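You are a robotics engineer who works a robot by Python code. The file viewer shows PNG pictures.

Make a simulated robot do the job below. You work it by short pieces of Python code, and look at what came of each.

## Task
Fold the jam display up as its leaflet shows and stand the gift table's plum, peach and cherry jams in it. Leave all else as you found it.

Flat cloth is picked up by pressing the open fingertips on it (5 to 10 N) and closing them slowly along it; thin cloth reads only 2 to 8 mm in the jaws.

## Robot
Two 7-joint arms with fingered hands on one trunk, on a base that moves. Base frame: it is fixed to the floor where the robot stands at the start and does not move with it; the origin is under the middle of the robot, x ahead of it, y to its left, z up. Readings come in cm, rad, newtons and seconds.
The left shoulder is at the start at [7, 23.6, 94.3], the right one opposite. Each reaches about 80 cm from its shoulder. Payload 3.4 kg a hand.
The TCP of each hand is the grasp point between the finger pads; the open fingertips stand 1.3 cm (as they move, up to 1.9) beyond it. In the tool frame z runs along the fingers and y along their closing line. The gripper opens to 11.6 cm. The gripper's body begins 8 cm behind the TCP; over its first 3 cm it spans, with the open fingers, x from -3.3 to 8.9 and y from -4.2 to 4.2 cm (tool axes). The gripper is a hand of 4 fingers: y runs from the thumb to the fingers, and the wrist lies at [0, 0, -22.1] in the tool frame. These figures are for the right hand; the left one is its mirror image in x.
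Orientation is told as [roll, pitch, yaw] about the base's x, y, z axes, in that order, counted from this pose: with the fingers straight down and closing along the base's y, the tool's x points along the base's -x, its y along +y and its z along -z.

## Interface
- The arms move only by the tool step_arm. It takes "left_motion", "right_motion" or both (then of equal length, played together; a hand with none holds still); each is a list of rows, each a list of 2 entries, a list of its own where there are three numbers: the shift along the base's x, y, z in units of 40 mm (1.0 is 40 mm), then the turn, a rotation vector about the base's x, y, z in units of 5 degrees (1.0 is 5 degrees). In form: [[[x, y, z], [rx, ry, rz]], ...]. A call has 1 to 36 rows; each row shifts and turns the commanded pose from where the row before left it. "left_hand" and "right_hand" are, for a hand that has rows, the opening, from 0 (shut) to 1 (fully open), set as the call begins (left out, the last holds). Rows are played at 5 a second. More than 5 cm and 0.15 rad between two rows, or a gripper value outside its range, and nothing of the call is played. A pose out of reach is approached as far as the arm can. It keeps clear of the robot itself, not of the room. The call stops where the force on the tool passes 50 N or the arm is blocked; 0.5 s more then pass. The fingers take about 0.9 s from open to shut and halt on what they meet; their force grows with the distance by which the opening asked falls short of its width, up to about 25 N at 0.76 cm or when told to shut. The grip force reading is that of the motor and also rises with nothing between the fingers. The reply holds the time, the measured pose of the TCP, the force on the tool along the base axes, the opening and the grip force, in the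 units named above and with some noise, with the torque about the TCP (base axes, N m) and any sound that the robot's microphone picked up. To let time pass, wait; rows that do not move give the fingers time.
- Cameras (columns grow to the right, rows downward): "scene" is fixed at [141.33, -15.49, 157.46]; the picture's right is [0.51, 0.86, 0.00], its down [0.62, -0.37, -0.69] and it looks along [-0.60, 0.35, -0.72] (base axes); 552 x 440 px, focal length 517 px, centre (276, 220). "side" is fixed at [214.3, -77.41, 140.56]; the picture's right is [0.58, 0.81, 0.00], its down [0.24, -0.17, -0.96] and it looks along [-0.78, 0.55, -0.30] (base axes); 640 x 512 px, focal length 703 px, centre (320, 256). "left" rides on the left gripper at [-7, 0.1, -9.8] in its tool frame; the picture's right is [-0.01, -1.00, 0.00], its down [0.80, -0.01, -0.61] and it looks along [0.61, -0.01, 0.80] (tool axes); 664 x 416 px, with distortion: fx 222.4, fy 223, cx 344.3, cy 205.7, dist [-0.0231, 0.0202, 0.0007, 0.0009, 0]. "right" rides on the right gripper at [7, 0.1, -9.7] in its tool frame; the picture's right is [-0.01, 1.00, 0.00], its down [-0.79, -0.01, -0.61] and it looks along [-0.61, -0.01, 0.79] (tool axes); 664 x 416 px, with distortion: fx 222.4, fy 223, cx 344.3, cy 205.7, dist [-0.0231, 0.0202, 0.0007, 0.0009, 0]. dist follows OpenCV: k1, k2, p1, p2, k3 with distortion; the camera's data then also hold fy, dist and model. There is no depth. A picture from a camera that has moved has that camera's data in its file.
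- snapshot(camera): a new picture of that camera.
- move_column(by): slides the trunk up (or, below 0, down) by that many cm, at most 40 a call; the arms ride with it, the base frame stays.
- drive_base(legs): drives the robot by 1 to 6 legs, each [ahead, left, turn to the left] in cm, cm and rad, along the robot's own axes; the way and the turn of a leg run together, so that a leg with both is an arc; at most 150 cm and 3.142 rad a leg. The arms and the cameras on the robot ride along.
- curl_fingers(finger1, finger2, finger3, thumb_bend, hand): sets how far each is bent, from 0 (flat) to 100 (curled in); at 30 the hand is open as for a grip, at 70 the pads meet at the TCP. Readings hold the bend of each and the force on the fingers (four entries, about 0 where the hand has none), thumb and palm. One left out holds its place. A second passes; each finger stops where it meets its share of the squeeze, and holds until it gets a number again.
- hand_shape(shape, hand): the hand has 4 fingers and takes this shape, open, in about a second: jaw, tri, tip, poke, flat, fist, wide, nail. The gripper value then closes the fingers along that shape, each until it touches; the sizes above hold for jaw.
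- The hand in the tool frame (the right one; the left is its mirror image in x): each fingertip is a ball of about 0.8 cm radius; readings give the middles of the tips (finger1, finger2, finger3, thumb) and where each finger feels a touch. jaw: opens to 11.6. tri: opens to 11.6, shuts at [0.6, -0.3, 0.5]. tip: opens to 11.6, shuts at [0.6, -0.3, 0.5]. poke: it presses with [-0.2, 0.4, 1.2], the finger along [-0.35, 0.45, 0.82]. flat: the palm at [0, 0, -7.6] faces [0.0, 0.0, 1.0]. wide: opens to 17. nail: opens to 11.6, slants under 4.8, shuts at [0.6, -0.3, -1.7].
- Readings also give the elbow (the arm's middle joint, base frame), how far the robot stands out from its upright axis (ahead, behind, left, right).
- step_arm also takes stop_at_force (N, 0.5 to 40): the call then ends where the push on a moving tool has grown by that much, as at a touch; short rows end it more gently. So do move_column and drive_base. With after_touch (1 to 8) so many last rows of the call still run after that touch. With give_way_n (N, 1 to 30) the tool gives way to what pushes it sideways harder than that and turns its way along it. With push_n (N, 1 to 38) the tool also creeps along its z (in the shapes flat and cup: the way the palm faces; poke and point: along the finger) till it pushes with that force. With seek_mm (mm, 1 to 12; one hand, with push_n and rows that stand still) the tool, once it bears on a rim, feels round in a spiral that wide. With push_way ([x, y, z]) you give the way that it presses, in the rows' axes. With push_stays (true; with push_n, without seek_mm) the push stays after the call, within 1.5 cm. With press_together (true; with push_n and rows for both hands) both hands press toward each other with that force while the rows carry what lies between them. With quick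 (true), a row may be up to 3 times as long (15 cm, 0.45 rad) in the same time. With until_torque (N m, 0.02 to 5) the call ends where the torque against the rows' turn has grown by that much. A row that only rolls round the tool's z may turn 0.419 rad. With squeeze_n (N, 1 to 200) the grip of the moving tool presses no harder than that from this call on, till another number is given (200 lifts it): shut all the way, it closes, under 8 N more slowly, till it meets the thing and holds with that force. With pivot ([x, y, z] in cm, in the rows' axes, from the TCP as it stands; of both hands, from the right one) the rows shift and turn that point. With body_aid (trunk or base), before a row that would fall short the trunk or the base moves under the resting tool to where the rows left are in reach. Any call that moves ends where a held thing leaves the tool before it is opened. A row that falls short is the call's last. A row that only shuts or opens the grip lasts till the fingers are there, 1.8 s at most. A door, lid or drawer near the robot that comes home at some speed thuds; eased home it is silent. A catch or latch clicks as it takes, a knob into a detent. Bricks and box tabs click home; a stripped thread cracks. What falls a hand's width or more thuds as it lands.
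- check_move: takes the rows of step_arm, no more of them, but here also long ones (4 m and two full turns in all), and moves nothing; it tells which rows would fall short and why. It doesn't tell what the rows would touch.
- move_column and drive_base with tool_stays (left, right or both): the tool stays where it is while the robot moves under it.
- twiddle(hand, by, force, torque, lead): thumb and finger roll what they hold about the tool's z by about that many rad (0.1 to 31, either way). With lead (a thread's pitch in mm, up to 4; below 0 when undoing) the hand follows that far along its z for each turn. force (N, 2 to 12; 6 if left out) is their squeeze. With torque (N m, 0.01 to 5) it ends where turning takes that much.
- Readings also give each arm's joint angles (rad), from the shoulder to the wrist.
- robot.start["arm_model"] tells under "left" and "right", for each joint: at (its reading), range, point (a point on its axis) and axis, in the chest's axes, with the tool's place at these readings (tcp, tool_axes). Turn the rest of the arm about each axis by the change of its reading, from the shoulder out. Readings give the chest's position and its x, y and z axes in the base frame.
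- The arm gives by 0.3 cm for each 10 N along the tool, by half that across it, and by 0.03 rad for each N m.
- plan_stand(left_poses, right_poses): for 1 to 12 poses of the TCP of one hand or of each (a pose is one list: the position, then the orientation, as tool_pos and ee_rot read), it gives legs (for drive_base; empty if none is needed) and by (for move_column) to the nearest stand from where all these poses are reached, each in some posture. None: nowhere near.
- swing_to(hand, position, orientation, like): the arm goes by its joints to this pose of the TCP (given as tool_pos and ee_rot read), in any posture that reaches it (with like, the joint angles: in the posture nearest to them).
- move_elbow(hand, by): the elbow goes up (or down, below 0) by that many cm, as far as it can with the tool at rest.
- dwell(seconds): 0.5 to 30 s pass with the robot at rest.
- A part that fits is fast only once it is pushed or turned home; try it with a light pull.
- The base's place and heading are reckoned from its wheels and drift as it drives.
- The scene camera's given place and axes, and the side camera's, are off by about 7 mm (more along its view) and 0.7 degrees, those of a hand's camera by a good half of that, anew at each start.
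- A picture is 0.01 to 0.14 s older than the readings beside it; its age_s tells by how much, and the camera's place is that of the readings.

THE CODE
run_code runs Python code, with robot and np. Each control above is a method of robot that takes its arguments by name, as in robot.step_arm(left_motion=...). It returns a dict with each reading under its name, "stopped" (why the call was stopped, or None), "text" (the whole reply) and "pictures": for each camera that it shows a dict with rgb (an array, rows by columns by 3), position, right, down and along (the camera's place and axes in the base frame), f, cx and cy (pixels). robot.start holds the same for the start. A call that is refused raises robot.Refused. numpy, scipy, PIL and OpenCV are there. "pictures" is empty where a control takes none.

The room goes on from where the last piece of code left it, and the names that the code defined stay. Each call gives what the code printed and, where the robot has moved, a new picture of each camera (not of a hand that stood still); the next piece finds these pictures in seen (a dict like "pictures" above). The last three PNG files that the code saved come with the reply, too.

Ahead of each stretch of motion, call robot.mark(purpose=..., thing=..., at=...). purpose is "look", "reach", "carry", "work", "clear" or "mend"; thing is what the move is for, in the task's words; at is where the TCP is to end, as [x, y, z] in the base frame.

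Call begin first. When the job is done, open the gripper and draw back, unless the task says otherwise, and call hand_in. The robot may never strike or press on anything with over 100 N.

Request:
begin()

```text
The code runs in /workdir/runs/start0.
t: 0.0
left_tool_pos: [38.02, 28.51, 94.64]
left_ee_rot: [0.0, 0.001, 0.0]
left_ft_force: [-0.5, -0.7, -0.2]
left_torque: [0.0, -0.02, -0.03]
left_width: 11.59
left_finger_force: 0.1
left_shape: jaw
left_bend: [30.0, 30.0, 30.0, 30.0]
left_finger forces: [0.0, 0.0, 0.0, 0.0, 0.1, 0.0]
left_fingertips: [[-1.97, 6.69, 0.53], [1.96, 6.61, 0.46], [1.88, -6.59, 0.45], [-1.89, -6.5, 0.49]]
left_joint angles: [2.215, 1.136, -1.581, 1.894, -1.101, 2.012, -0.707]
left_elbow: [17.99, 47.58, 102.71]
right_tool_pos: [55.21, -13.51, 94.08]
right_ee_rot: [-0.002, 0.002, 0.001]
right_ft_force: [0.0, -0.2, -0.5]
right_torque: [-0.01, 0.04, 0.04]
right_width: 11.59
right_finger_force: 0.1
right_shape: jaw
right_bend: [30.0, 30.0, 30.0, 30.0]
right_finger forces: [0.0, 0.1, 0.0, 0.0, 0.0, 0.1]
right_fingertips: [[1.95, 6.59, 0.47], [-1.92, 6.63, 0.49], [-1.88, -6.57, 0.4], [1.92, -6.6, 0.51]]
right_joint angles: [1.881, 0.311, -1.33, 0.974, 1.637, -2.012, -0.859]
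right_elbow: [32.15, -29.15, 103.08]
trunk travel left (down, up): [-45.0, 49.0]
robot x, y, heading: [-0.16, -0.48, -0.001]
stands out: [60.3, 26.3, 53.8, 36.5]
chest position: [0.35, 0.14, 94.39]
chest axes: [[1.0, 0.0, -0.0028], [0.0, 1.0, -0.0008], [0.0028, 0.0008, 1.0]]
at 0 s; pictures: scene, right, left, side
```

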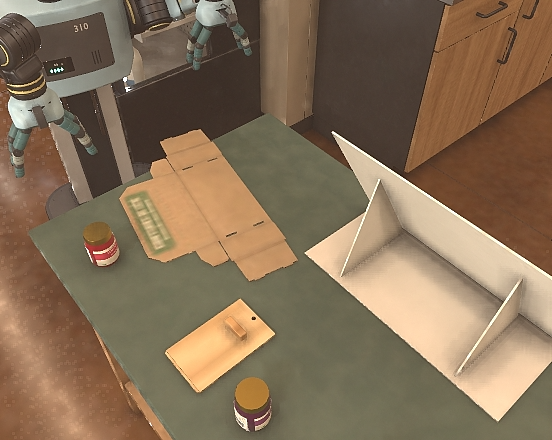

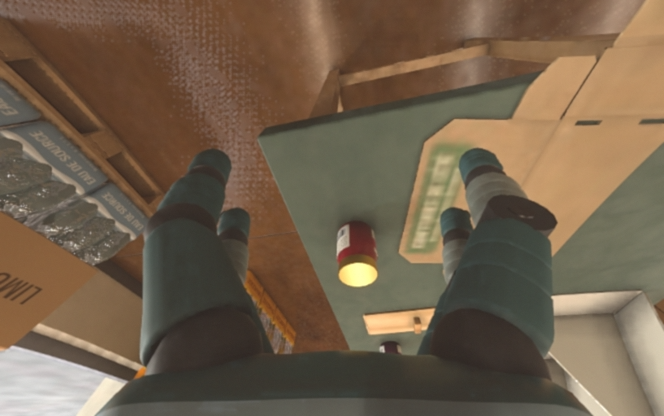

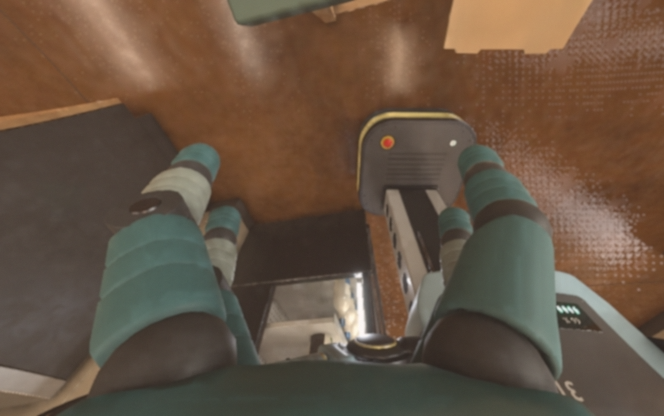

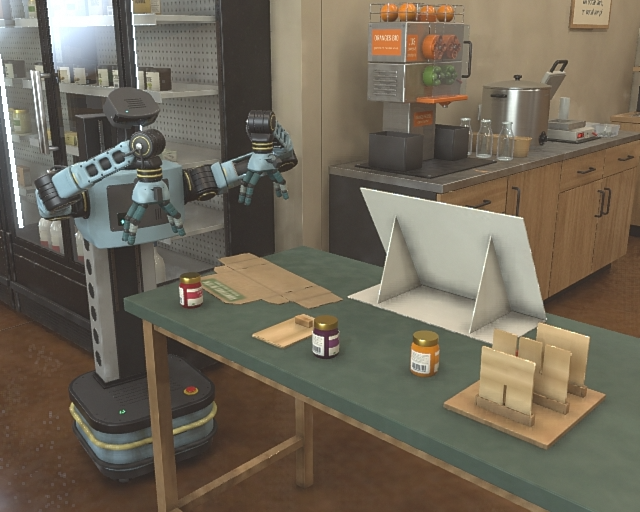

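```python
from PIL import Image
import cv2
P=robot.start['pictures']
for k,v in P.items():
    print(k,{a:(b if a!='rgb' else b.shape) for a,b in v.items()})
def big(p,name,box=None,s=3):
    im=Image.fromarray(p['rgb'] if isinstance(p,dict) else p)
    if box: im=im.crop(box)
    im=im.resize((int(im.width*s),int(im.height*s)),Image.LANCZOS); im.save(name)
big(P['scene'],'a.png',None,2.5)
big(P['side'],'b.png',(100,160,640,512),2.6)
big(P['right'],'c.png',None,2)
print(robot.start.keys())
print(robot.start['arm_model'])
```

```text
scene {'position': array([141.33, -15.49, 157.46]), 'right': array([0.5055, 0.8628, 0.    ]), 'down': array([ 0.6236, -0.3653, -0.6911]), 'along': array([-0.5963,  0.3493, -0.7228]), 'f': 516.8, 'cx': 276.0, 'cy': 220.0, 'age_s': 0.018, 'rgb': (440, 552, 3)}
right {'position': array([ 48.29, -13.5 , 103.79]), 'right': array([ 0.0068,  1.    , -0.0026]), 'down': array([ 0.7956, -0.0039,  0.6058]), 'along': array([ 0.6059, -0.0062, -0.7956]), 'f': 222.4, 'cx': 344.3, 'cy': 205.7, 'fy': 223.0, 'dist': array([-0.0231,  0.0202,  0.0007,  0.0009,  0.    ]), 'model': 'radial', 'age_s': 0.021, 'rgb': (416, 664, 3)}
left {'position': array([ 45.13,  28.6 , 104.32]), 'right': array([ 0.0089, -1.    ,  0.0018]), 'down': array([-0.7943, -0.006 ,  0.6075]), 'along': array([-0.6074, -0.0068, -0.7944]), 'f': 222.4, 'cx': 344.3, 'cy': 205.7, 'fy': 223.0, 'dist': array([-0.0231,  0.0202,  0.0007,  0.0009,  0.    ]), 'model': 'radial', 'age_s': 0.037, 'rgb': (416, 664, 3)}
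side {'position': array([214.3 , -77.41, 140.56]), 'right': array([0.5808, 0.8141, 0.    ]), 'down': array([ 0.2407, -0.1717, -0.9553]), 'along': array([-0.7777,  0.5548, -0.2957]), 'f': 703.4, 'cx': 320.0, 'cy': 256.0, 'age_s': 0.038, 'rgb': (512, 640, 3)}
dict_keys(['stopped', 'text', 't', 'left_tool_pos', 'left_ee_rot', 'left_ft_force', 'left_torque', 'left_width', 'left_finger_force', 'left_shape', 'left_bend', 'left_finger forces', 'left_fingertips', 'left_joint angles', 'left_elbow', 'right_tool_pos', 'right_ee_rot', 'right_ft_force', 'right_torque', 'right_width', 'right_finger_force', 'right_shape', 'right_bend', 'right_finger forces', 'right_fingertips', 'right_joint angles', 'right_elbow', 'trunk travel left (down, up)', 'robot x, y, heading', 'stands out', 'chest position', 'chest axes', 'pictures', 'arm_model'])
{'left': {'at': [2.2143, 1.13603, -1.58162, 1.89386, -1.102, 2.01149, -0.70738], 'range': [[-1.15192, 2.96706], [-0.40143, 2.56563], [-2.56563, 2.56563], [0.03491, 2.51327], [-2.86234, 2.86234], [-2.00713, 2.00713], [-3.00197, 3.00197]], 'point': [[6.73, 16.85, 0.04], [6.73, 23.54, 0.05], [9.49, 30.98, 2.13], [18.02, 47.13, 8.54], [25.29, 42.53, 13.89], [37.38, 28.34, 22.74], [37.41, 28.34, 17.24]], 'axis': [[0.0, -1.0, -0.0008], [-0.6023, -0.0006, 0.7983], [-0.3362, -0.9068, -0.2544], [0.5945, 0.0052, -0.8041], [-0.586, 0.6876, -0.4288], [0.7599, 0.6501, 0.0041], [-0.0047, -0.0008, 1.0]], 'slides': [False, False, False, False, False, False, False], 'tcp': [37.49, 28.36, 0.6], 'tool_axes': [[-1.0, -0.0003, -0.0047], [-0.0003, 1.0, 0.0008], [0.0047, 0.0008, -1.0]]}, 'right': {'at': [1.88199, 0.31137, -1.32994, 0.97302, 1.63764, -2.01149, -0.8587], 'range': [[-1.15192, 2.96706], [-0.40143, 2.56563], [-2.56563, 2.56563], [0.03491, 2.51327], [-2.86234, 2.86234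], [-2.00713, 2.00713], [-3.00197, 3.00197]], 'point': [[6.73, -16.99, 0.01], [6.73, -23.68, 0.01], [14.16, -26.2, 2.42], [32.09, -29.42, 8.96], [40.53, -25.89, 13.31], [54.62, -13.69, 22.18], [54.64, -13.69, 16.68]], 'axis': [[0.0, -1.0, -0.0008], [0.3089, 0.0007, -0.9511], [0.9054, -0.3066, 0.2938], [-0.3695, -0.2278, 0.9009], [0.6825, 0.5914, 0.4295], [0.6539, -0.7566, 0.0027], [0.0042, 0.0, -1.0]], 'slides': [False, False, False, False, False, False, False], 'tcp': [54.71, -13.69, 0.03], 'tool_axes': [[-1.0, -0.0006, -0.0042], [-0.0006, 1.0, 0.0], [0.0042, 0.0, -1.0]]}}
at 0 s; pictures: a.png, b.png, c.png
```

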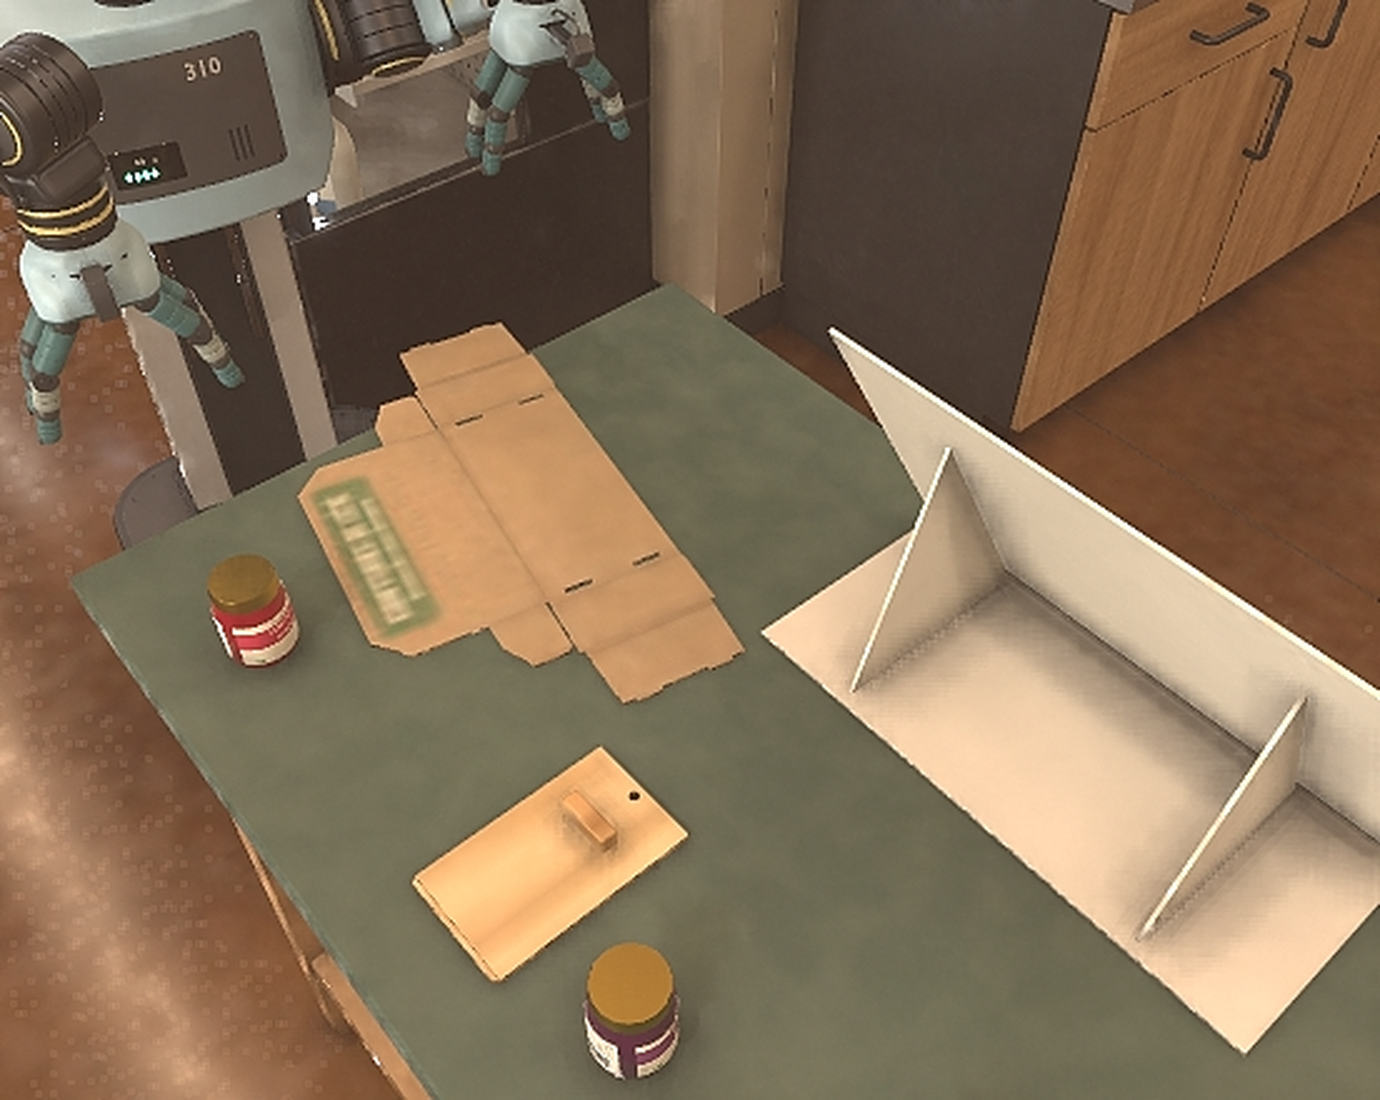

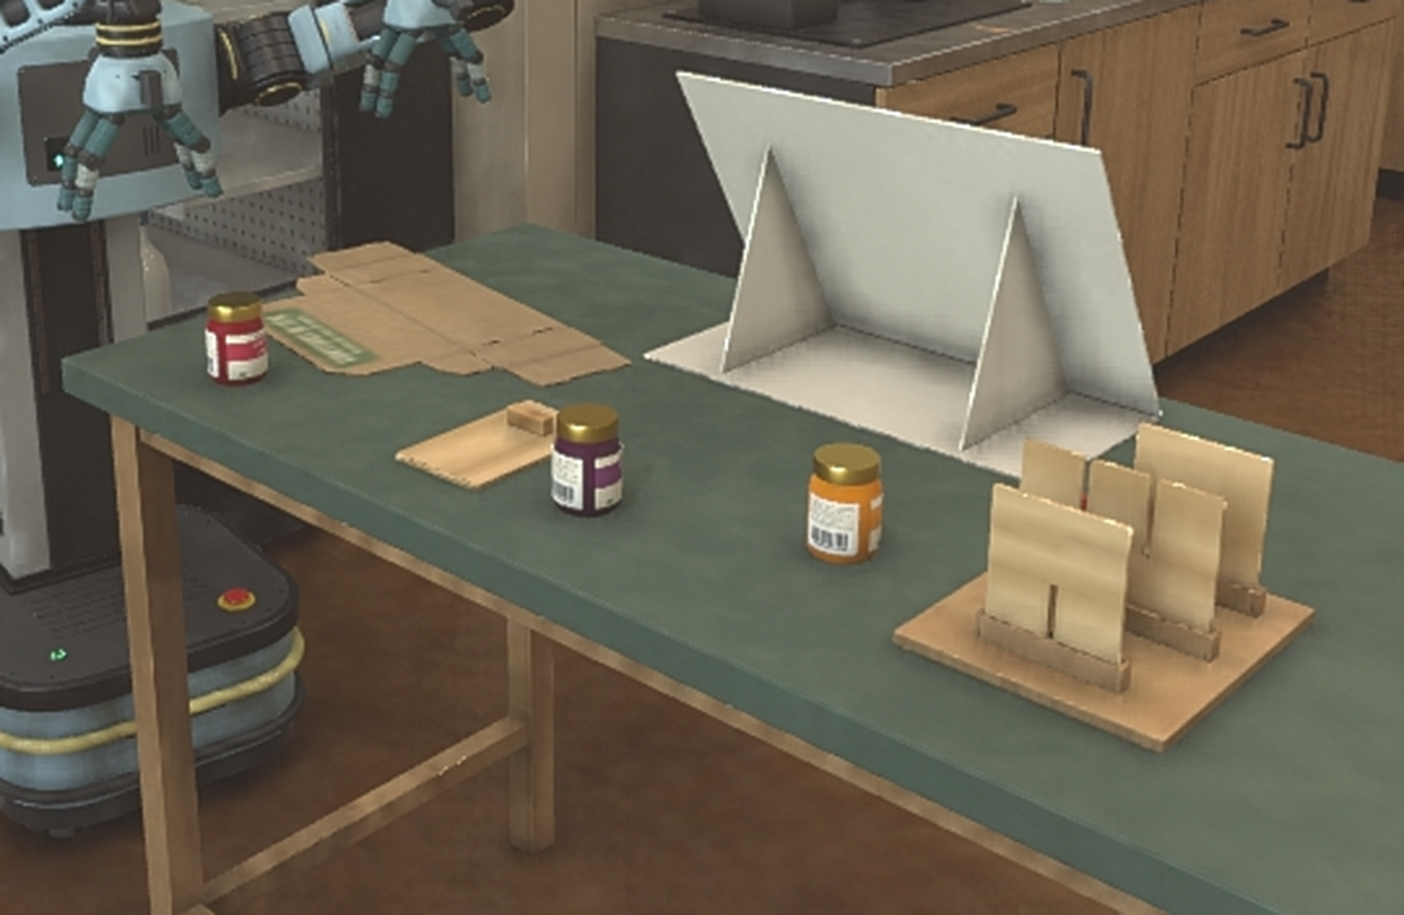

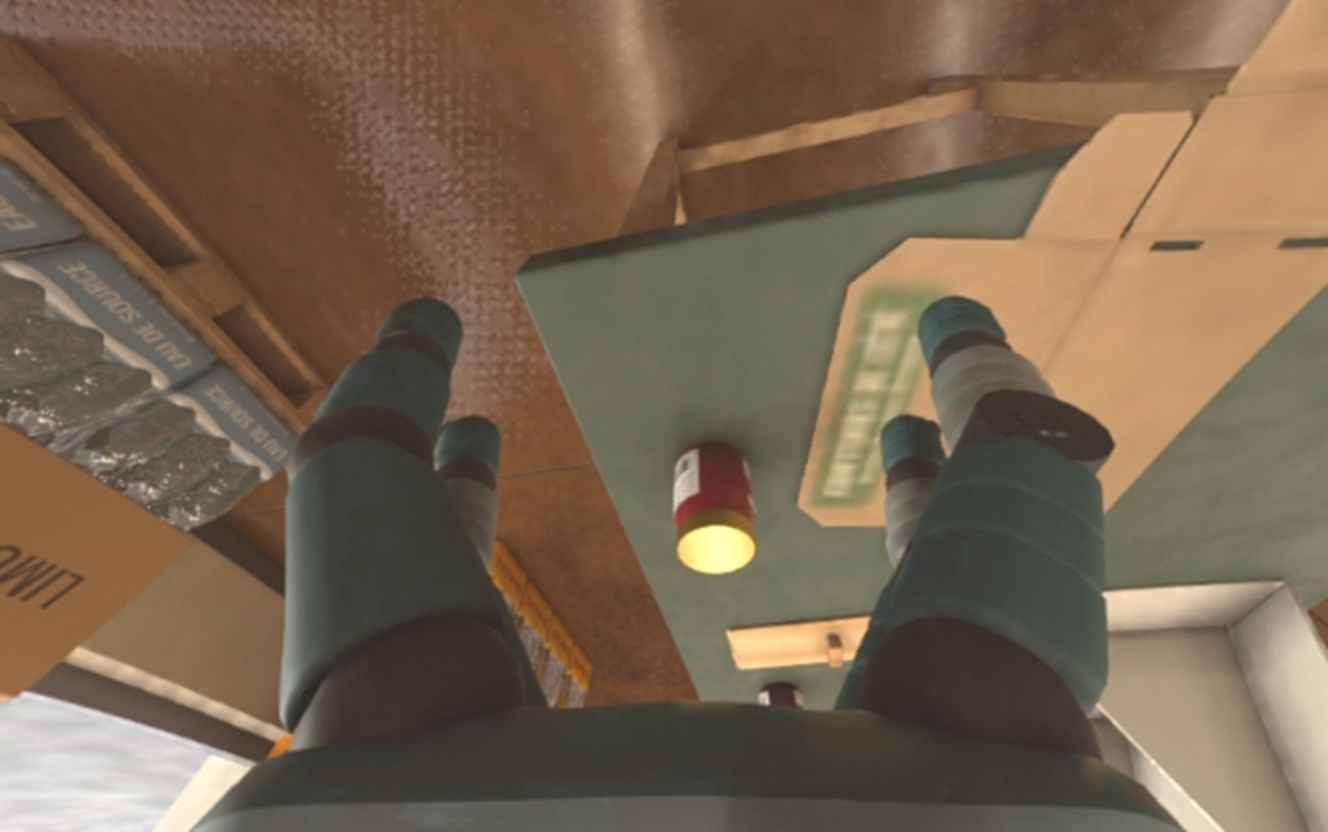

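```python
np.set_printoptions(precision=2,suppress=True,linewidth=150)
def ray(p,u,v):
    if 'dist' in p and p.get('dist') is not None:
        K=np.array([[p['f'],0,p['cx']],[0,p.get('fy',p['f']),p['cy']],[0,0,1]])
        xy=cv2.undistortPoints(np.array([[[u,v]]],float),K,np.array(p['dist'],float))[0,0]
    else:
        xy=np.array([(u-p['cx'])/p['f'],(v-p['cy'])/p['f']])
    d=np.array(p['along'])+xy[0]*np.array(p['right'])+xy[1]*np.array(p['down'])
    return np.array(p['position'],float),d/np.linalg.norm(d)
def onz(p,u,v,z):
    o,d=ray(p,u,v); return o+d*(z-o[2])/d[2]
def tri(*obs):
    A=np.zeros((3,3));b=np.zeros(3);R=[]
    for p,u,v in obs:
        o,d=ray(p,u,v);M=np.eye(3)-np.outer(d,d);A+=M;b+=M@o;R.append((o,M))
    x=np.linalg.solve(A,b)
    return x,[round(float(np.linalg.norm(M@(x-o))),2) for o,M in R]
def proj(p,X):
    X=np.atleast_2d(np.array(X,float))-np.array(p['position'])
    c=np.stack([X@np.array(p['right']),X@np.array(p['down']),X@np.array(p['along'])],1)
    if p.get('dist') is not None:
        K=np.array([[p['f'],0,p['cx']],[0,p.get('fy',p['f']),p['cy']],[0,0,1]])
        return cv2.projectPoints(c,np.zeros(3),np.zeros(3),K,np.array(p['dist'],float))[0][:,0]
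    return np.stack([p['cx']+p['f']*c[:,0]/c[:,2],p['cy']+p['f']*c[:,1]/c[:,2]],1)
S,D,Rr=P['scene'],P['side'],P['right']
sc=lambda u,v:(S,u/2.5,v/2.5)
sd=lambda u,v:(D,100+u/2.6,160+v/2.6)
rr=lambda u,v:(Rr,u/2,v/2)
print('table near right',tri(sc(72,580),sd(63,361),rr(517,274)))
print('table near left',tri(sc(668,285),sd(528,224)))
print('stand base corner',tri(sc(762,633),sd(644,356)))
print('stand top near',tri(sc(832,329),sd(679,73)))
print('blank corner far',tri(sc(745,652),sd(631,362)))
print('blank corner far2',tri(sc(627,702),sd(543,385)))
print('blank near',tri(sc(401,353),sd(309,258)),tri(sc(502,323),sd(386,241)))
print('cherry top',tri(sc(243,578),sd(236,299),rr(716,548)))
print('plum top',tri(sc(630,978),sd(587,413)))
print('board',tri(sc(413,882),sd(396,456)))
```

```text
table near right (array([ 56.43, -22.97,  80.59]), [0.53, 0.48, 0.33])
table near left (array([42.47, 39.29, 79.36]), [0.43, 0.43])
stand base corner (array([87.98, 21.63, 80.47]), [0.54, 0.54])
stand top near (array([ 86.3 ,  26.74, 106.48]), [0.66, 0.66])
blank corner far (array([89.04, 19.35, 80.69]), [0.58, 0.58])
blank corner far2 (array([88.65,  9.51, 80.52]), [0.39, 0.39])
blank near (array([40.  , 11.18, 79.72]), [0.04, 0.04]) (array([40.11, 21.42, 79.75]), [0.5, 0.5])
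cherry top (array([ 70.24, -11.76,  87.99]), [0.35, 0.18, 0.34])
plum top (array([111.  ,  -1.98,  88.05]), [0.29, 0.29])
board (array([94.84, -9.57, 80.72]), [0.12, 0.12])
at 0 s; pictures: none, as the robot has not moved
```

```python
def z_(o,z): return onz(o[0],o[1],o[2],z)
print('stand top far',z_(sd(1101,151),106.5))
print('stand base far front',z_(sd(1161,412),80.3),' far back',z_(sc(1245,1052),80.3))
print('stand inner',z_(sc(1006,575),80.5),z_(sc(1297,785),80.5))
print('table far-left edge',z_(sd(1403,463),80),z_(sc(870,420),80))
print('table right edge',z_(sd(1200,897),80),z_(sc(430,1090),80))
print('counter floor corner',z_(sc(1015,430),10),z_(sc(1015,430),0),z_(sc(1375,195),10),z_(sc(782,325),0))
print('counter top corner',tri(sd(893,68),sc(1118,5)))
print('pillar',z_(sc(718,318),0),z_(sc(655,285),0))
print('fridge',z_(sc(655,285),0),z_(sc(330,420),0))
print('peach',z_(sd(847,458),88))
print('rack',[z_(sd(*q),81) for q in [(893,637),(1162,742),(1314,610)]])
print('legs',z_(sd(535,850),0))
big(P['side'],'a.png',(0,0,640,512),2.2)
big(P['left'],'b.png',None,2)
big(P['side'],'c.png',(430,300,620,460),7)
```

```text
stand top far [127.45  34.11 106.5 ]
stand base far front [124.15  49.55  80.3 ]  far back [130.68  29.5   80.3 ]
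stand inner [93.18 42.35 80.5 ] [119.07  46.93  80.5 ]
table far-left edge [142.06  57.15  80.  ] [71.53 44.54 80.  ]
table right edge [167.19  -3.5   80.  ] [107.84 -13.73  80.  ]
counter floor corner [ 23.32 118.91  10.  ] [ 15.32 128.02   0.  ] [  3.08 235.52  10.  ] [-33.5  108.49   0.  ]
counter top corner (array([ 28.71, 112.57,  87.3 ]), [0.28, 0.28])
pillar [-42.07  98.55   0.  ] [-58.64  93.14   0.  ]
fridge [-58.64  93.14   0.  ] [-51.47  19.62   0.  ]
peach [128.17   8.03  88.  ]
rack [array([139.59,   1.67,  81.  ]), array([157.69,   5.67,  81.  ]), array([153.43,  27.35,  81.  ])]
legs [50.42 33.77  0.  ]
at 0 s; pictures: a.png, b.png, c.png
```

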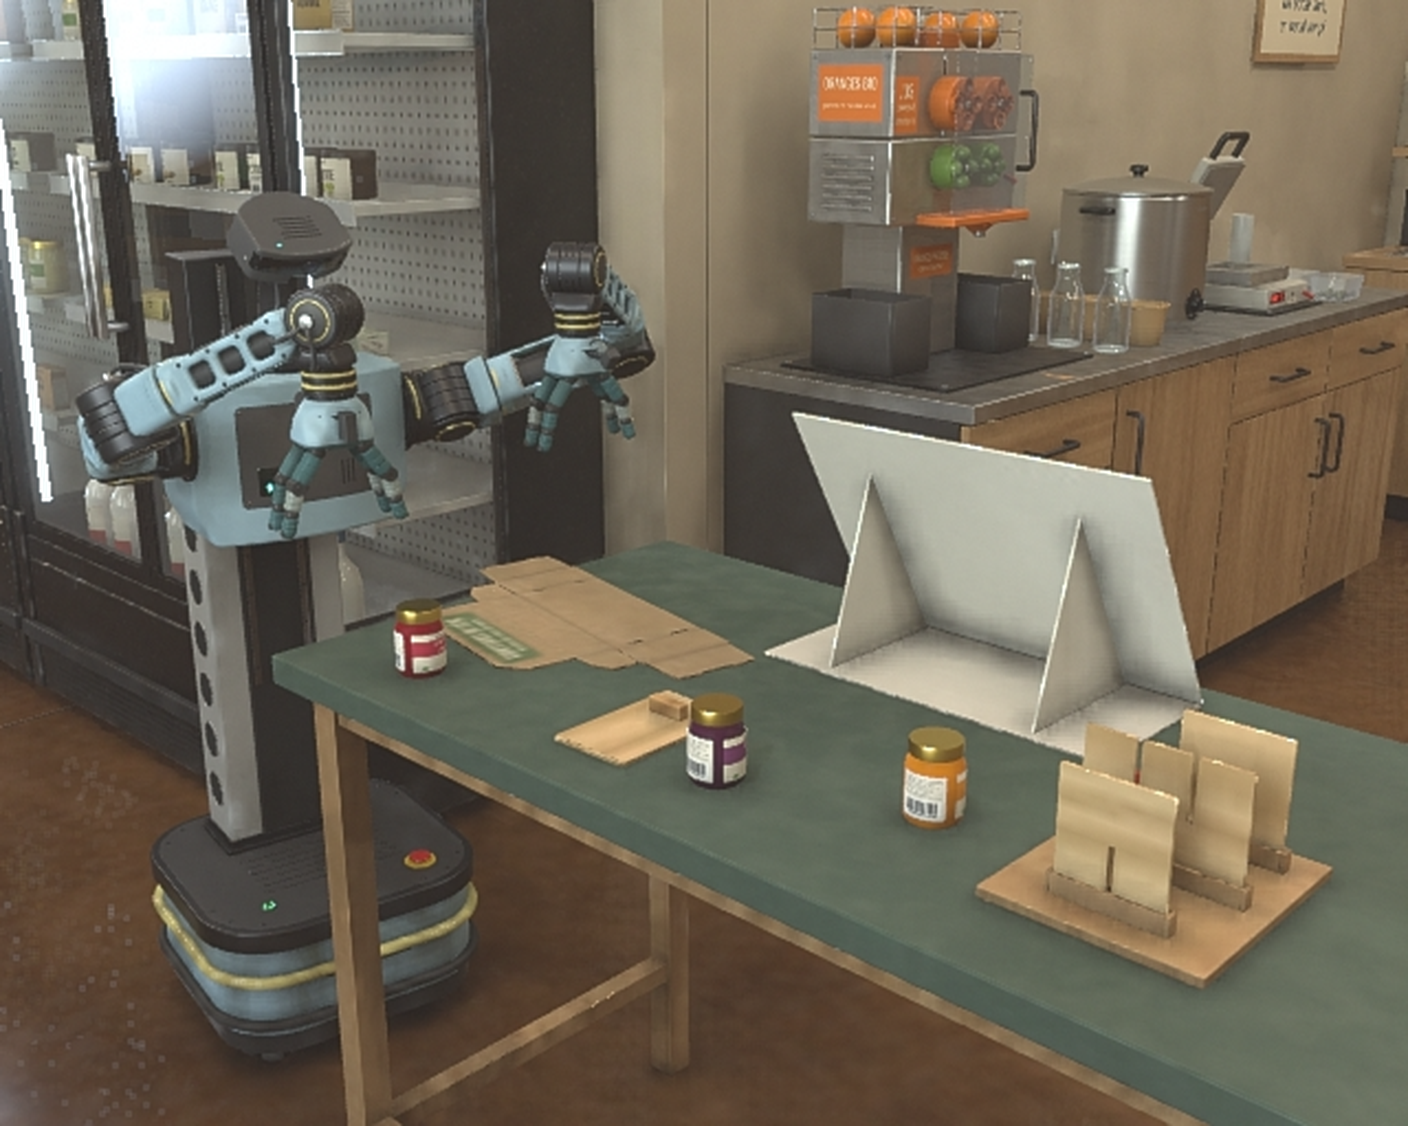

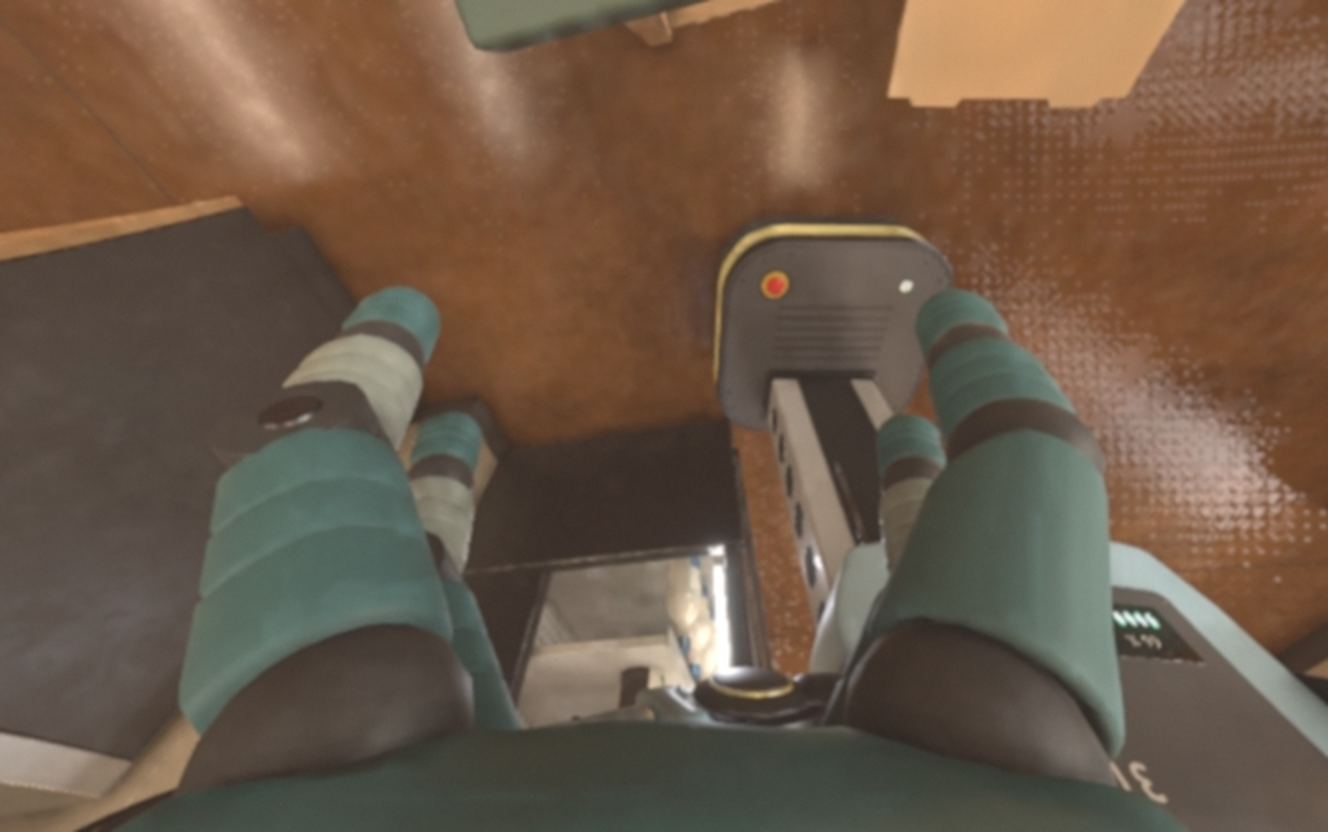

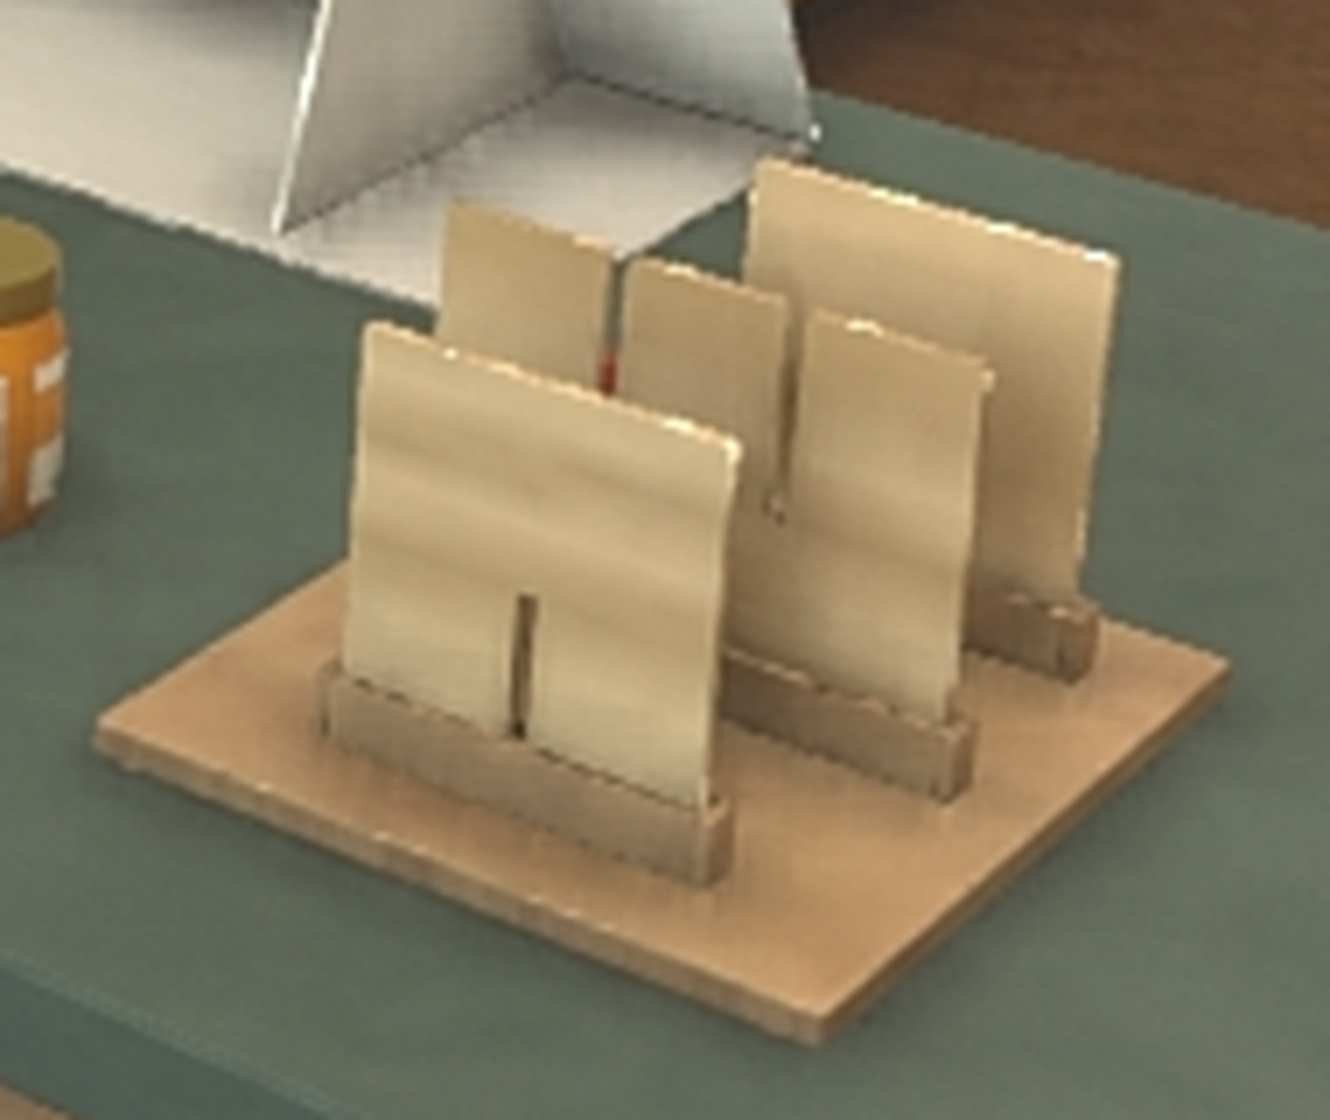

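```python
from scipy.spatial.transform import Rotation as Rot
L=P['left']; ll=lambda u,v:(L,u/2,v/2)
s2=lambda u,v:(D,u/2.2,v/2.2)
print('red button',tri(ll(775,286),s2(420,857)))
for q in [(830,230),(716,340),(745,245),(950,285)]: print('band',z_(ll(*q),17))
print('table corner from left cam',z_(ll(478,45),80), 'leg',z_(ll(660,40),0))
print('counter',tri(ll(237,200),sc(1015,430)),z_(ll(300,228),0),z_(ll(485,402),0),z_(ll(510,450),0),z_(ll(728,420),0))
print('pallet',z_(rr(0,35),0),z_(rr(330,390),0),z_(rr(500,540),0),z_(rr(590,670),0))
th=np.radians(10.0); U=np.array([np.cos(th),np.sin(th),0]); V=np.array([-np.sin(th),np.cos(th),0])
uv=lambda p:np.array([p[0]*U[0]+p[1]*U[1],p[0]*V[0]+p[1]*V[1]])
AM=robot.start['arm_model']
def fk(hand,q):
    m=AM[hand]; R=np.eye(3); t=np.zeros(3); pts=[];axs=[]
    for i in range(7):
        p=R@np.array(m['point'][i])+t; a=R@np.array(m['axis'][i]); a/=np.linalg.norm(a)
        pts.append(p);axs.append(a)
        Ri=Rot.from_rotvec(a*(q[i]-m['at'][i])).as_matrix()
        R=Ri@R; t=Ri@(t-p)+p
    return R@np.array(m['tcp'])+t, R@np.array(m['tool_axes']).T, np.array(pts), np.array(axs)
for h in ['left','right']:
    p,R,pts,ax=fk(h,np.zeros(7)); print(h,p,'\n',R,'\n',pts,'\n',ax)
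# top-down mosaic of the blank from the scene camera
def ortho(p,x0,x1,y0,y1,z,s=20):
    xs=np.arange(x0,x1,1/s);ys=np.arange(y1,y0,-1/s);X,Y=np.meshgrid(xs,ys)
    W=np.stack([X.ravel(),Y.ravel(),np.full(X.size,z)],1)
    q=proj(p,W).reshape(X.shape+(2,)).astype(np.float32)
    im=cv2.remap(p['rgb'],q[...,0],q[...,1],cv2.INTER_CUBIC)
    for x in range(int(np.ceil(x0/5)*5),int(x1),5):
        c=int((x-x0)*s);cv2.line(im,(c,0),(c,12),(255,255,0),1);cv2.putText(im,str(x),(c+2,24),0,0.45,(255,255,0),1)
    for y in range(int(np.ceil(y0/5)*5),int(y1),5):
        r=int((y1-y)*s);cv2.line(im,(0,r),(12,r),(255,255,0),1);cv2.putText(im,str(y),(14,r+4),0,0.45,(255,255,0),1)
    return im
Image.fromarray(ortho(S,35,100,-20,45,80.2)).save('a.png')
Image.fromarray(ortho(Rr,35,100,-20,45,80.2)).save('b.png')
```

```text
red button (array([13.97, 12.09, 26.29]), [0.44, 0.44])
band [21.69  1.49 17.  ]
band [-1.84 21.99 17.  ]
band [18.74 17.35 17.  ]
band [ 11.21 -25.21  17.  ]
table corner from left cam [45.98 37.51 80.  ] leg [49.84 33.69  0.  ]
counter (array([ 24.29, 117.21,  10.6 ]), [0.85, 0.85]) [ 16.64 115.77   0.  ] [-31.61  87.14   0.  ] [-50.41  84.24   0.  ] [-37.78  15.87   0.  ]
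pallet [  46.1 -131.4    0. ] [ 119.1  -116.81    0.  ] [188.03 -86.22   0.  ] [299.09 -67.92   0.  ]
left [  6.95  23.62 -79.8 ] 
 [[-0.  1.  0.]
 [ 1.  0.  0.]
 [ 0.  0. -1.]] 
 [[  6.73  16.85   0.04]
 [  6.73  23.54   0.04]
 [  6.75  23.55  -8.16]
 [  9.67  23.57 -27.3 ]
 [  6.83  23.58 -37.02]
 [  6.89  23.6  -57.66]
 [  6.9   23.6  -63.16]] 
 [[ 0. -1. -0.]
 [ 1.  0.  0.]
 [-0. -0.  1.]
 [ 0. -1. -0.]
 [-0. -0.  1.]
 [ 0. -1. -0.]
 [-0. -0.  1.]]
right [  6.96 -23.62 -79.85] 
 [[ 0.  1.  0.]
 [ 1. -0.  0.]
 [ 0.  0. -1.]] 
 [[  6.73 -16.99   0.01]
 [  6.74 -23.68   0.  ]
 [  6.76 -23.68  -8.2 ]
 [  9.68 -23.66 -27.34]
 [  6.84 -23.65 -37.06]
 [  6.9  -23.64 -57.7 ]
 [  6.92 -23.64 -63.2 ]] 
 [[ 0. -1. -0.]
 [-1. -0. -0.]
 [ 0.  0. -1.]
 [-0. -1. -0.]
 [ 0.  0. -1.]
 [-0. -1. -0.]
 [ 0.  0. -1.]]
at 0 s; pictures: a.png, b.png
```

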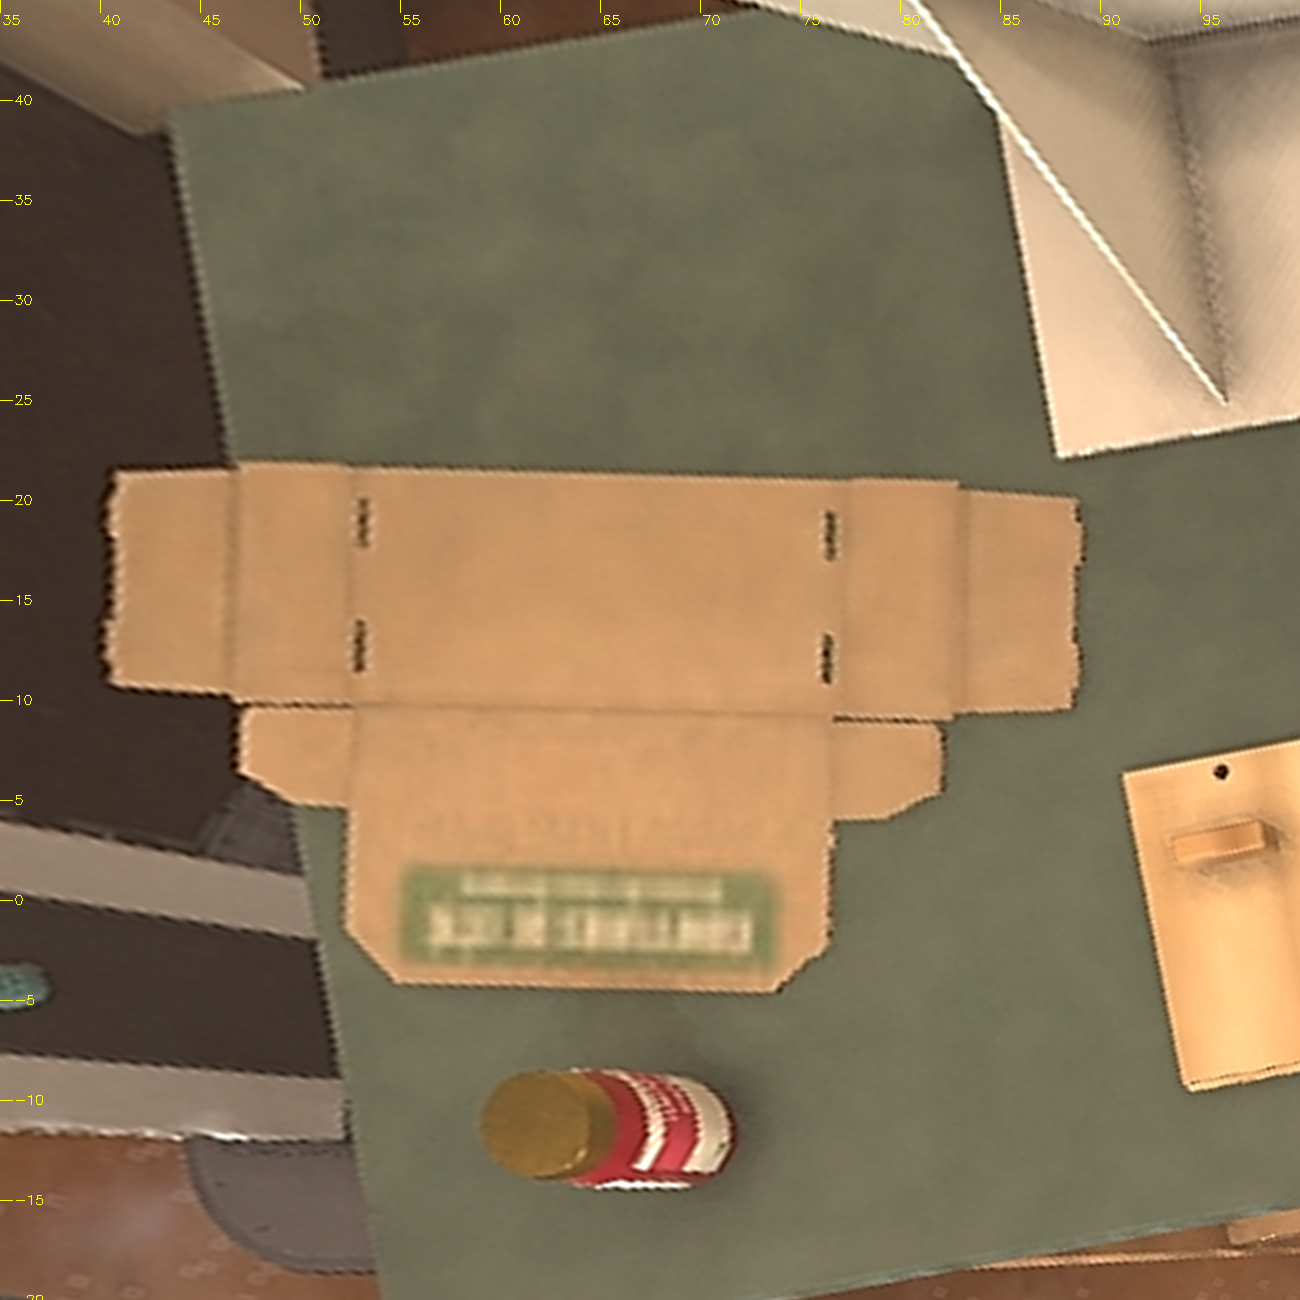

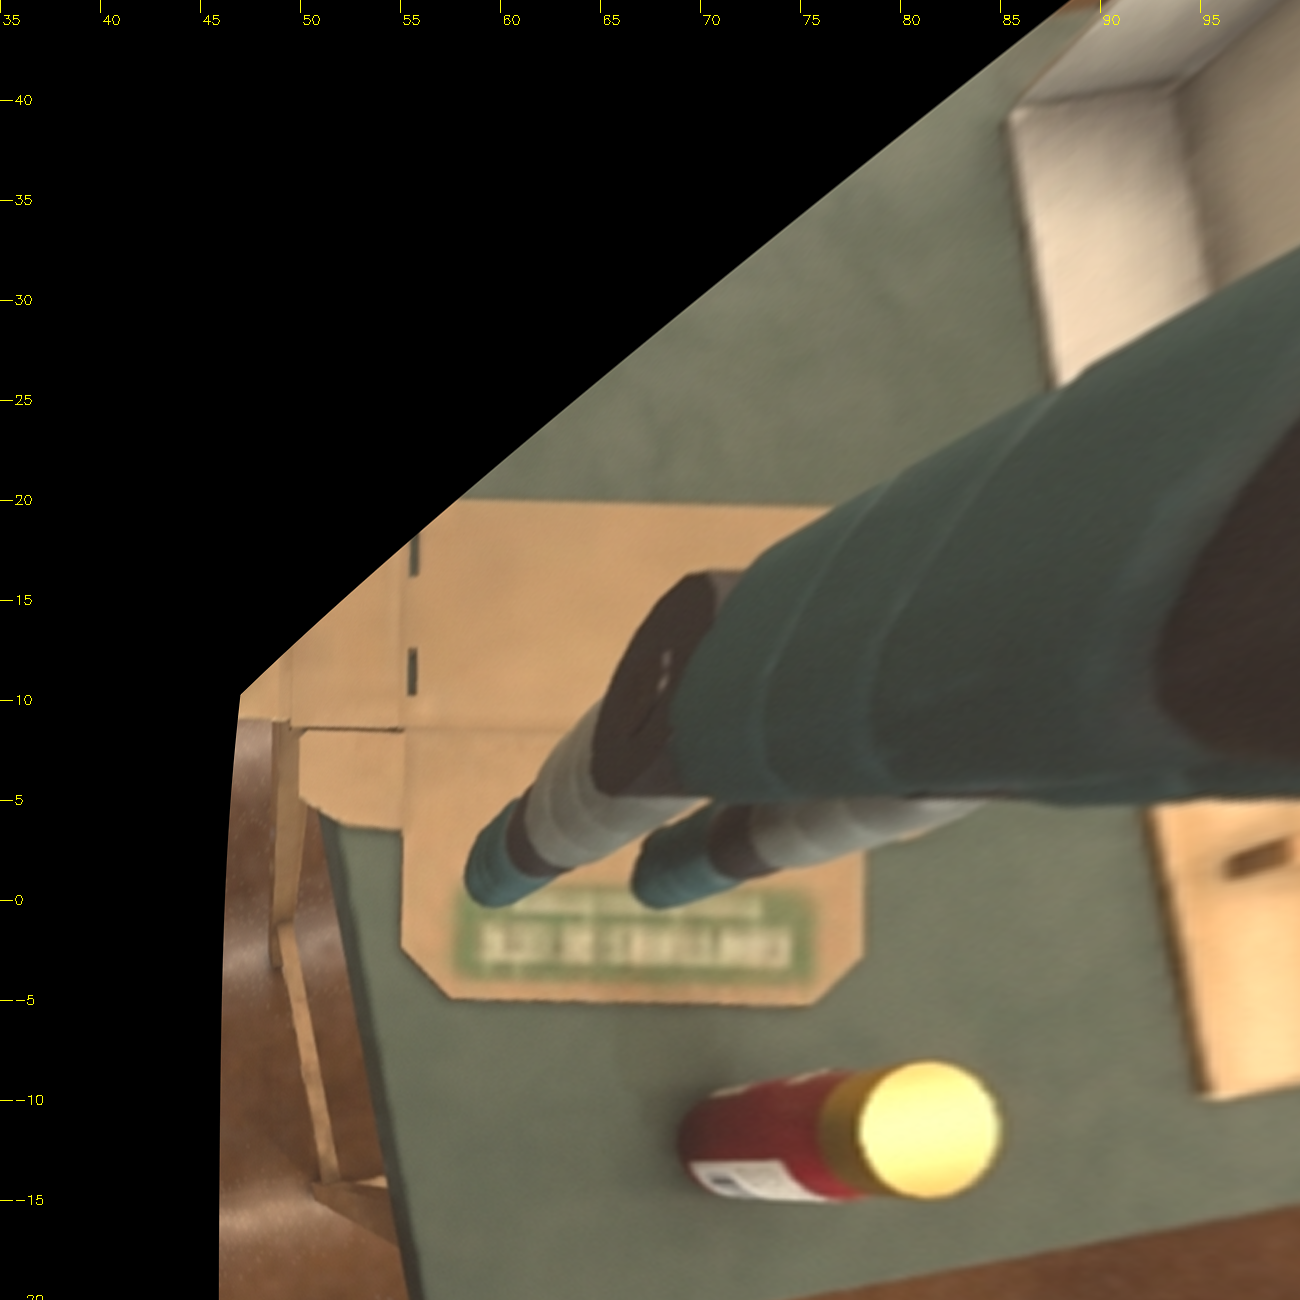

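```python
def leg(a,b):
    th=b[2]-a[2]; c,s=np.cos(a[2]),np.sin(a[2]); d=np.array([[c,s],[-s,c]])@(np.array(b[:2])-np.array(a[:2]))
    if abs(th)<1e-6: return [float(d[0]),float(d[1]),0.0]
    Vm=np.array([[np.sin(th),-(1-np.cos(th))],[1-np.cos(th),np.sin(th)]])/th
    w=np.linalg.solve(Vm,d); return [float(w[0]),float(w[1]),float(th)]
def roll_out(a,legs,n=12):
    out=[np.array(a,float)]
    for l in legs:
        for i in range(n):
            p=out[-1]; h=p[2]+l[2]/n/2
            out.append(p+np.array([(np.cos(h)*l[0]-np.sin(h)*l[1])/n,(np.sin(h)*l[0]+np.cos(h)*l[1])/n,l[2]/n]))
    return np.array(out)
a=(-0.16,-0.48,0); m=(13,44,np.radians(-42)); b=(46,75,np.radians(-80))
legs=[leg(a,m),leg(m,b)]; print(legs)
tr=roll_out(a,legs)
img=np.full((900,1000,3),255,np.uint8); px=lambda p:(int((p[0]+80)*4),int((150-p[1])*4))
def poly(pts,c,cl=True): cv2.polylines(img,[np.array([px(p) for p in pts])],cl,c,1)
poly([(45,38.5),(57,-23),(167,-3.5),(156,59)],(0,120,0)); poly([(48,31.5),(52.5,32),(52,36.2),(47.5,35.7)],(120,60,0))
poly([(-35,104),(28.7,112.6),(20,160)],(0,0,0),False); poly([(-28,-40),(-37.8,15.9),(-50.4,84.2),(-31.6,87.1),(-35,104)],(0,0,0),False)
poly([(86.3,26.7),(127.5,34.1),(124.2,49.5),(83,42.2)],(100,100,100))
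base=[(14+10*np.cos(t),14+10*np.sin(t)) for t in np.linspace(0,1.57,5)]+[(-16.3+10*np.cos(t),14+10*np.sin(t)) for t in np.linspace(1.57,3.14,5)]+[(-16.3+10*np.cos(t),-14+10*np.sin(t)) for t in np.linspace(3.14,4.71,5)]+[(14+10*np.cos(t),-14+10*np.sin(t)) for t in np.linspace(4.71,6.28,5)]
for p in tr[::2]:
    Rm=np.array([[np.cos(p[2]),-np.sin(p[2])],[np.sin(p[2]),np.cos(p[2])]])
    poly([Rm@np.array(q)+p[:2] for q in base],(0,0,255))
    poly([Rm@np.array(q)+p[:2] for q in [(47,28.5),(18,54),(0,30),(0,-30),(32,-36.5),(60,-13)]],(255,0,0),False)
Image.fromarray(img).save('a.png')
```

```text
[[-3.7374059293900856, 47.29356361982084, -0.7330382858376184], [-11.32084189771887, 44.70642625532708, -0.6632251157578452]]
at 0 s; pictures: a.png
```

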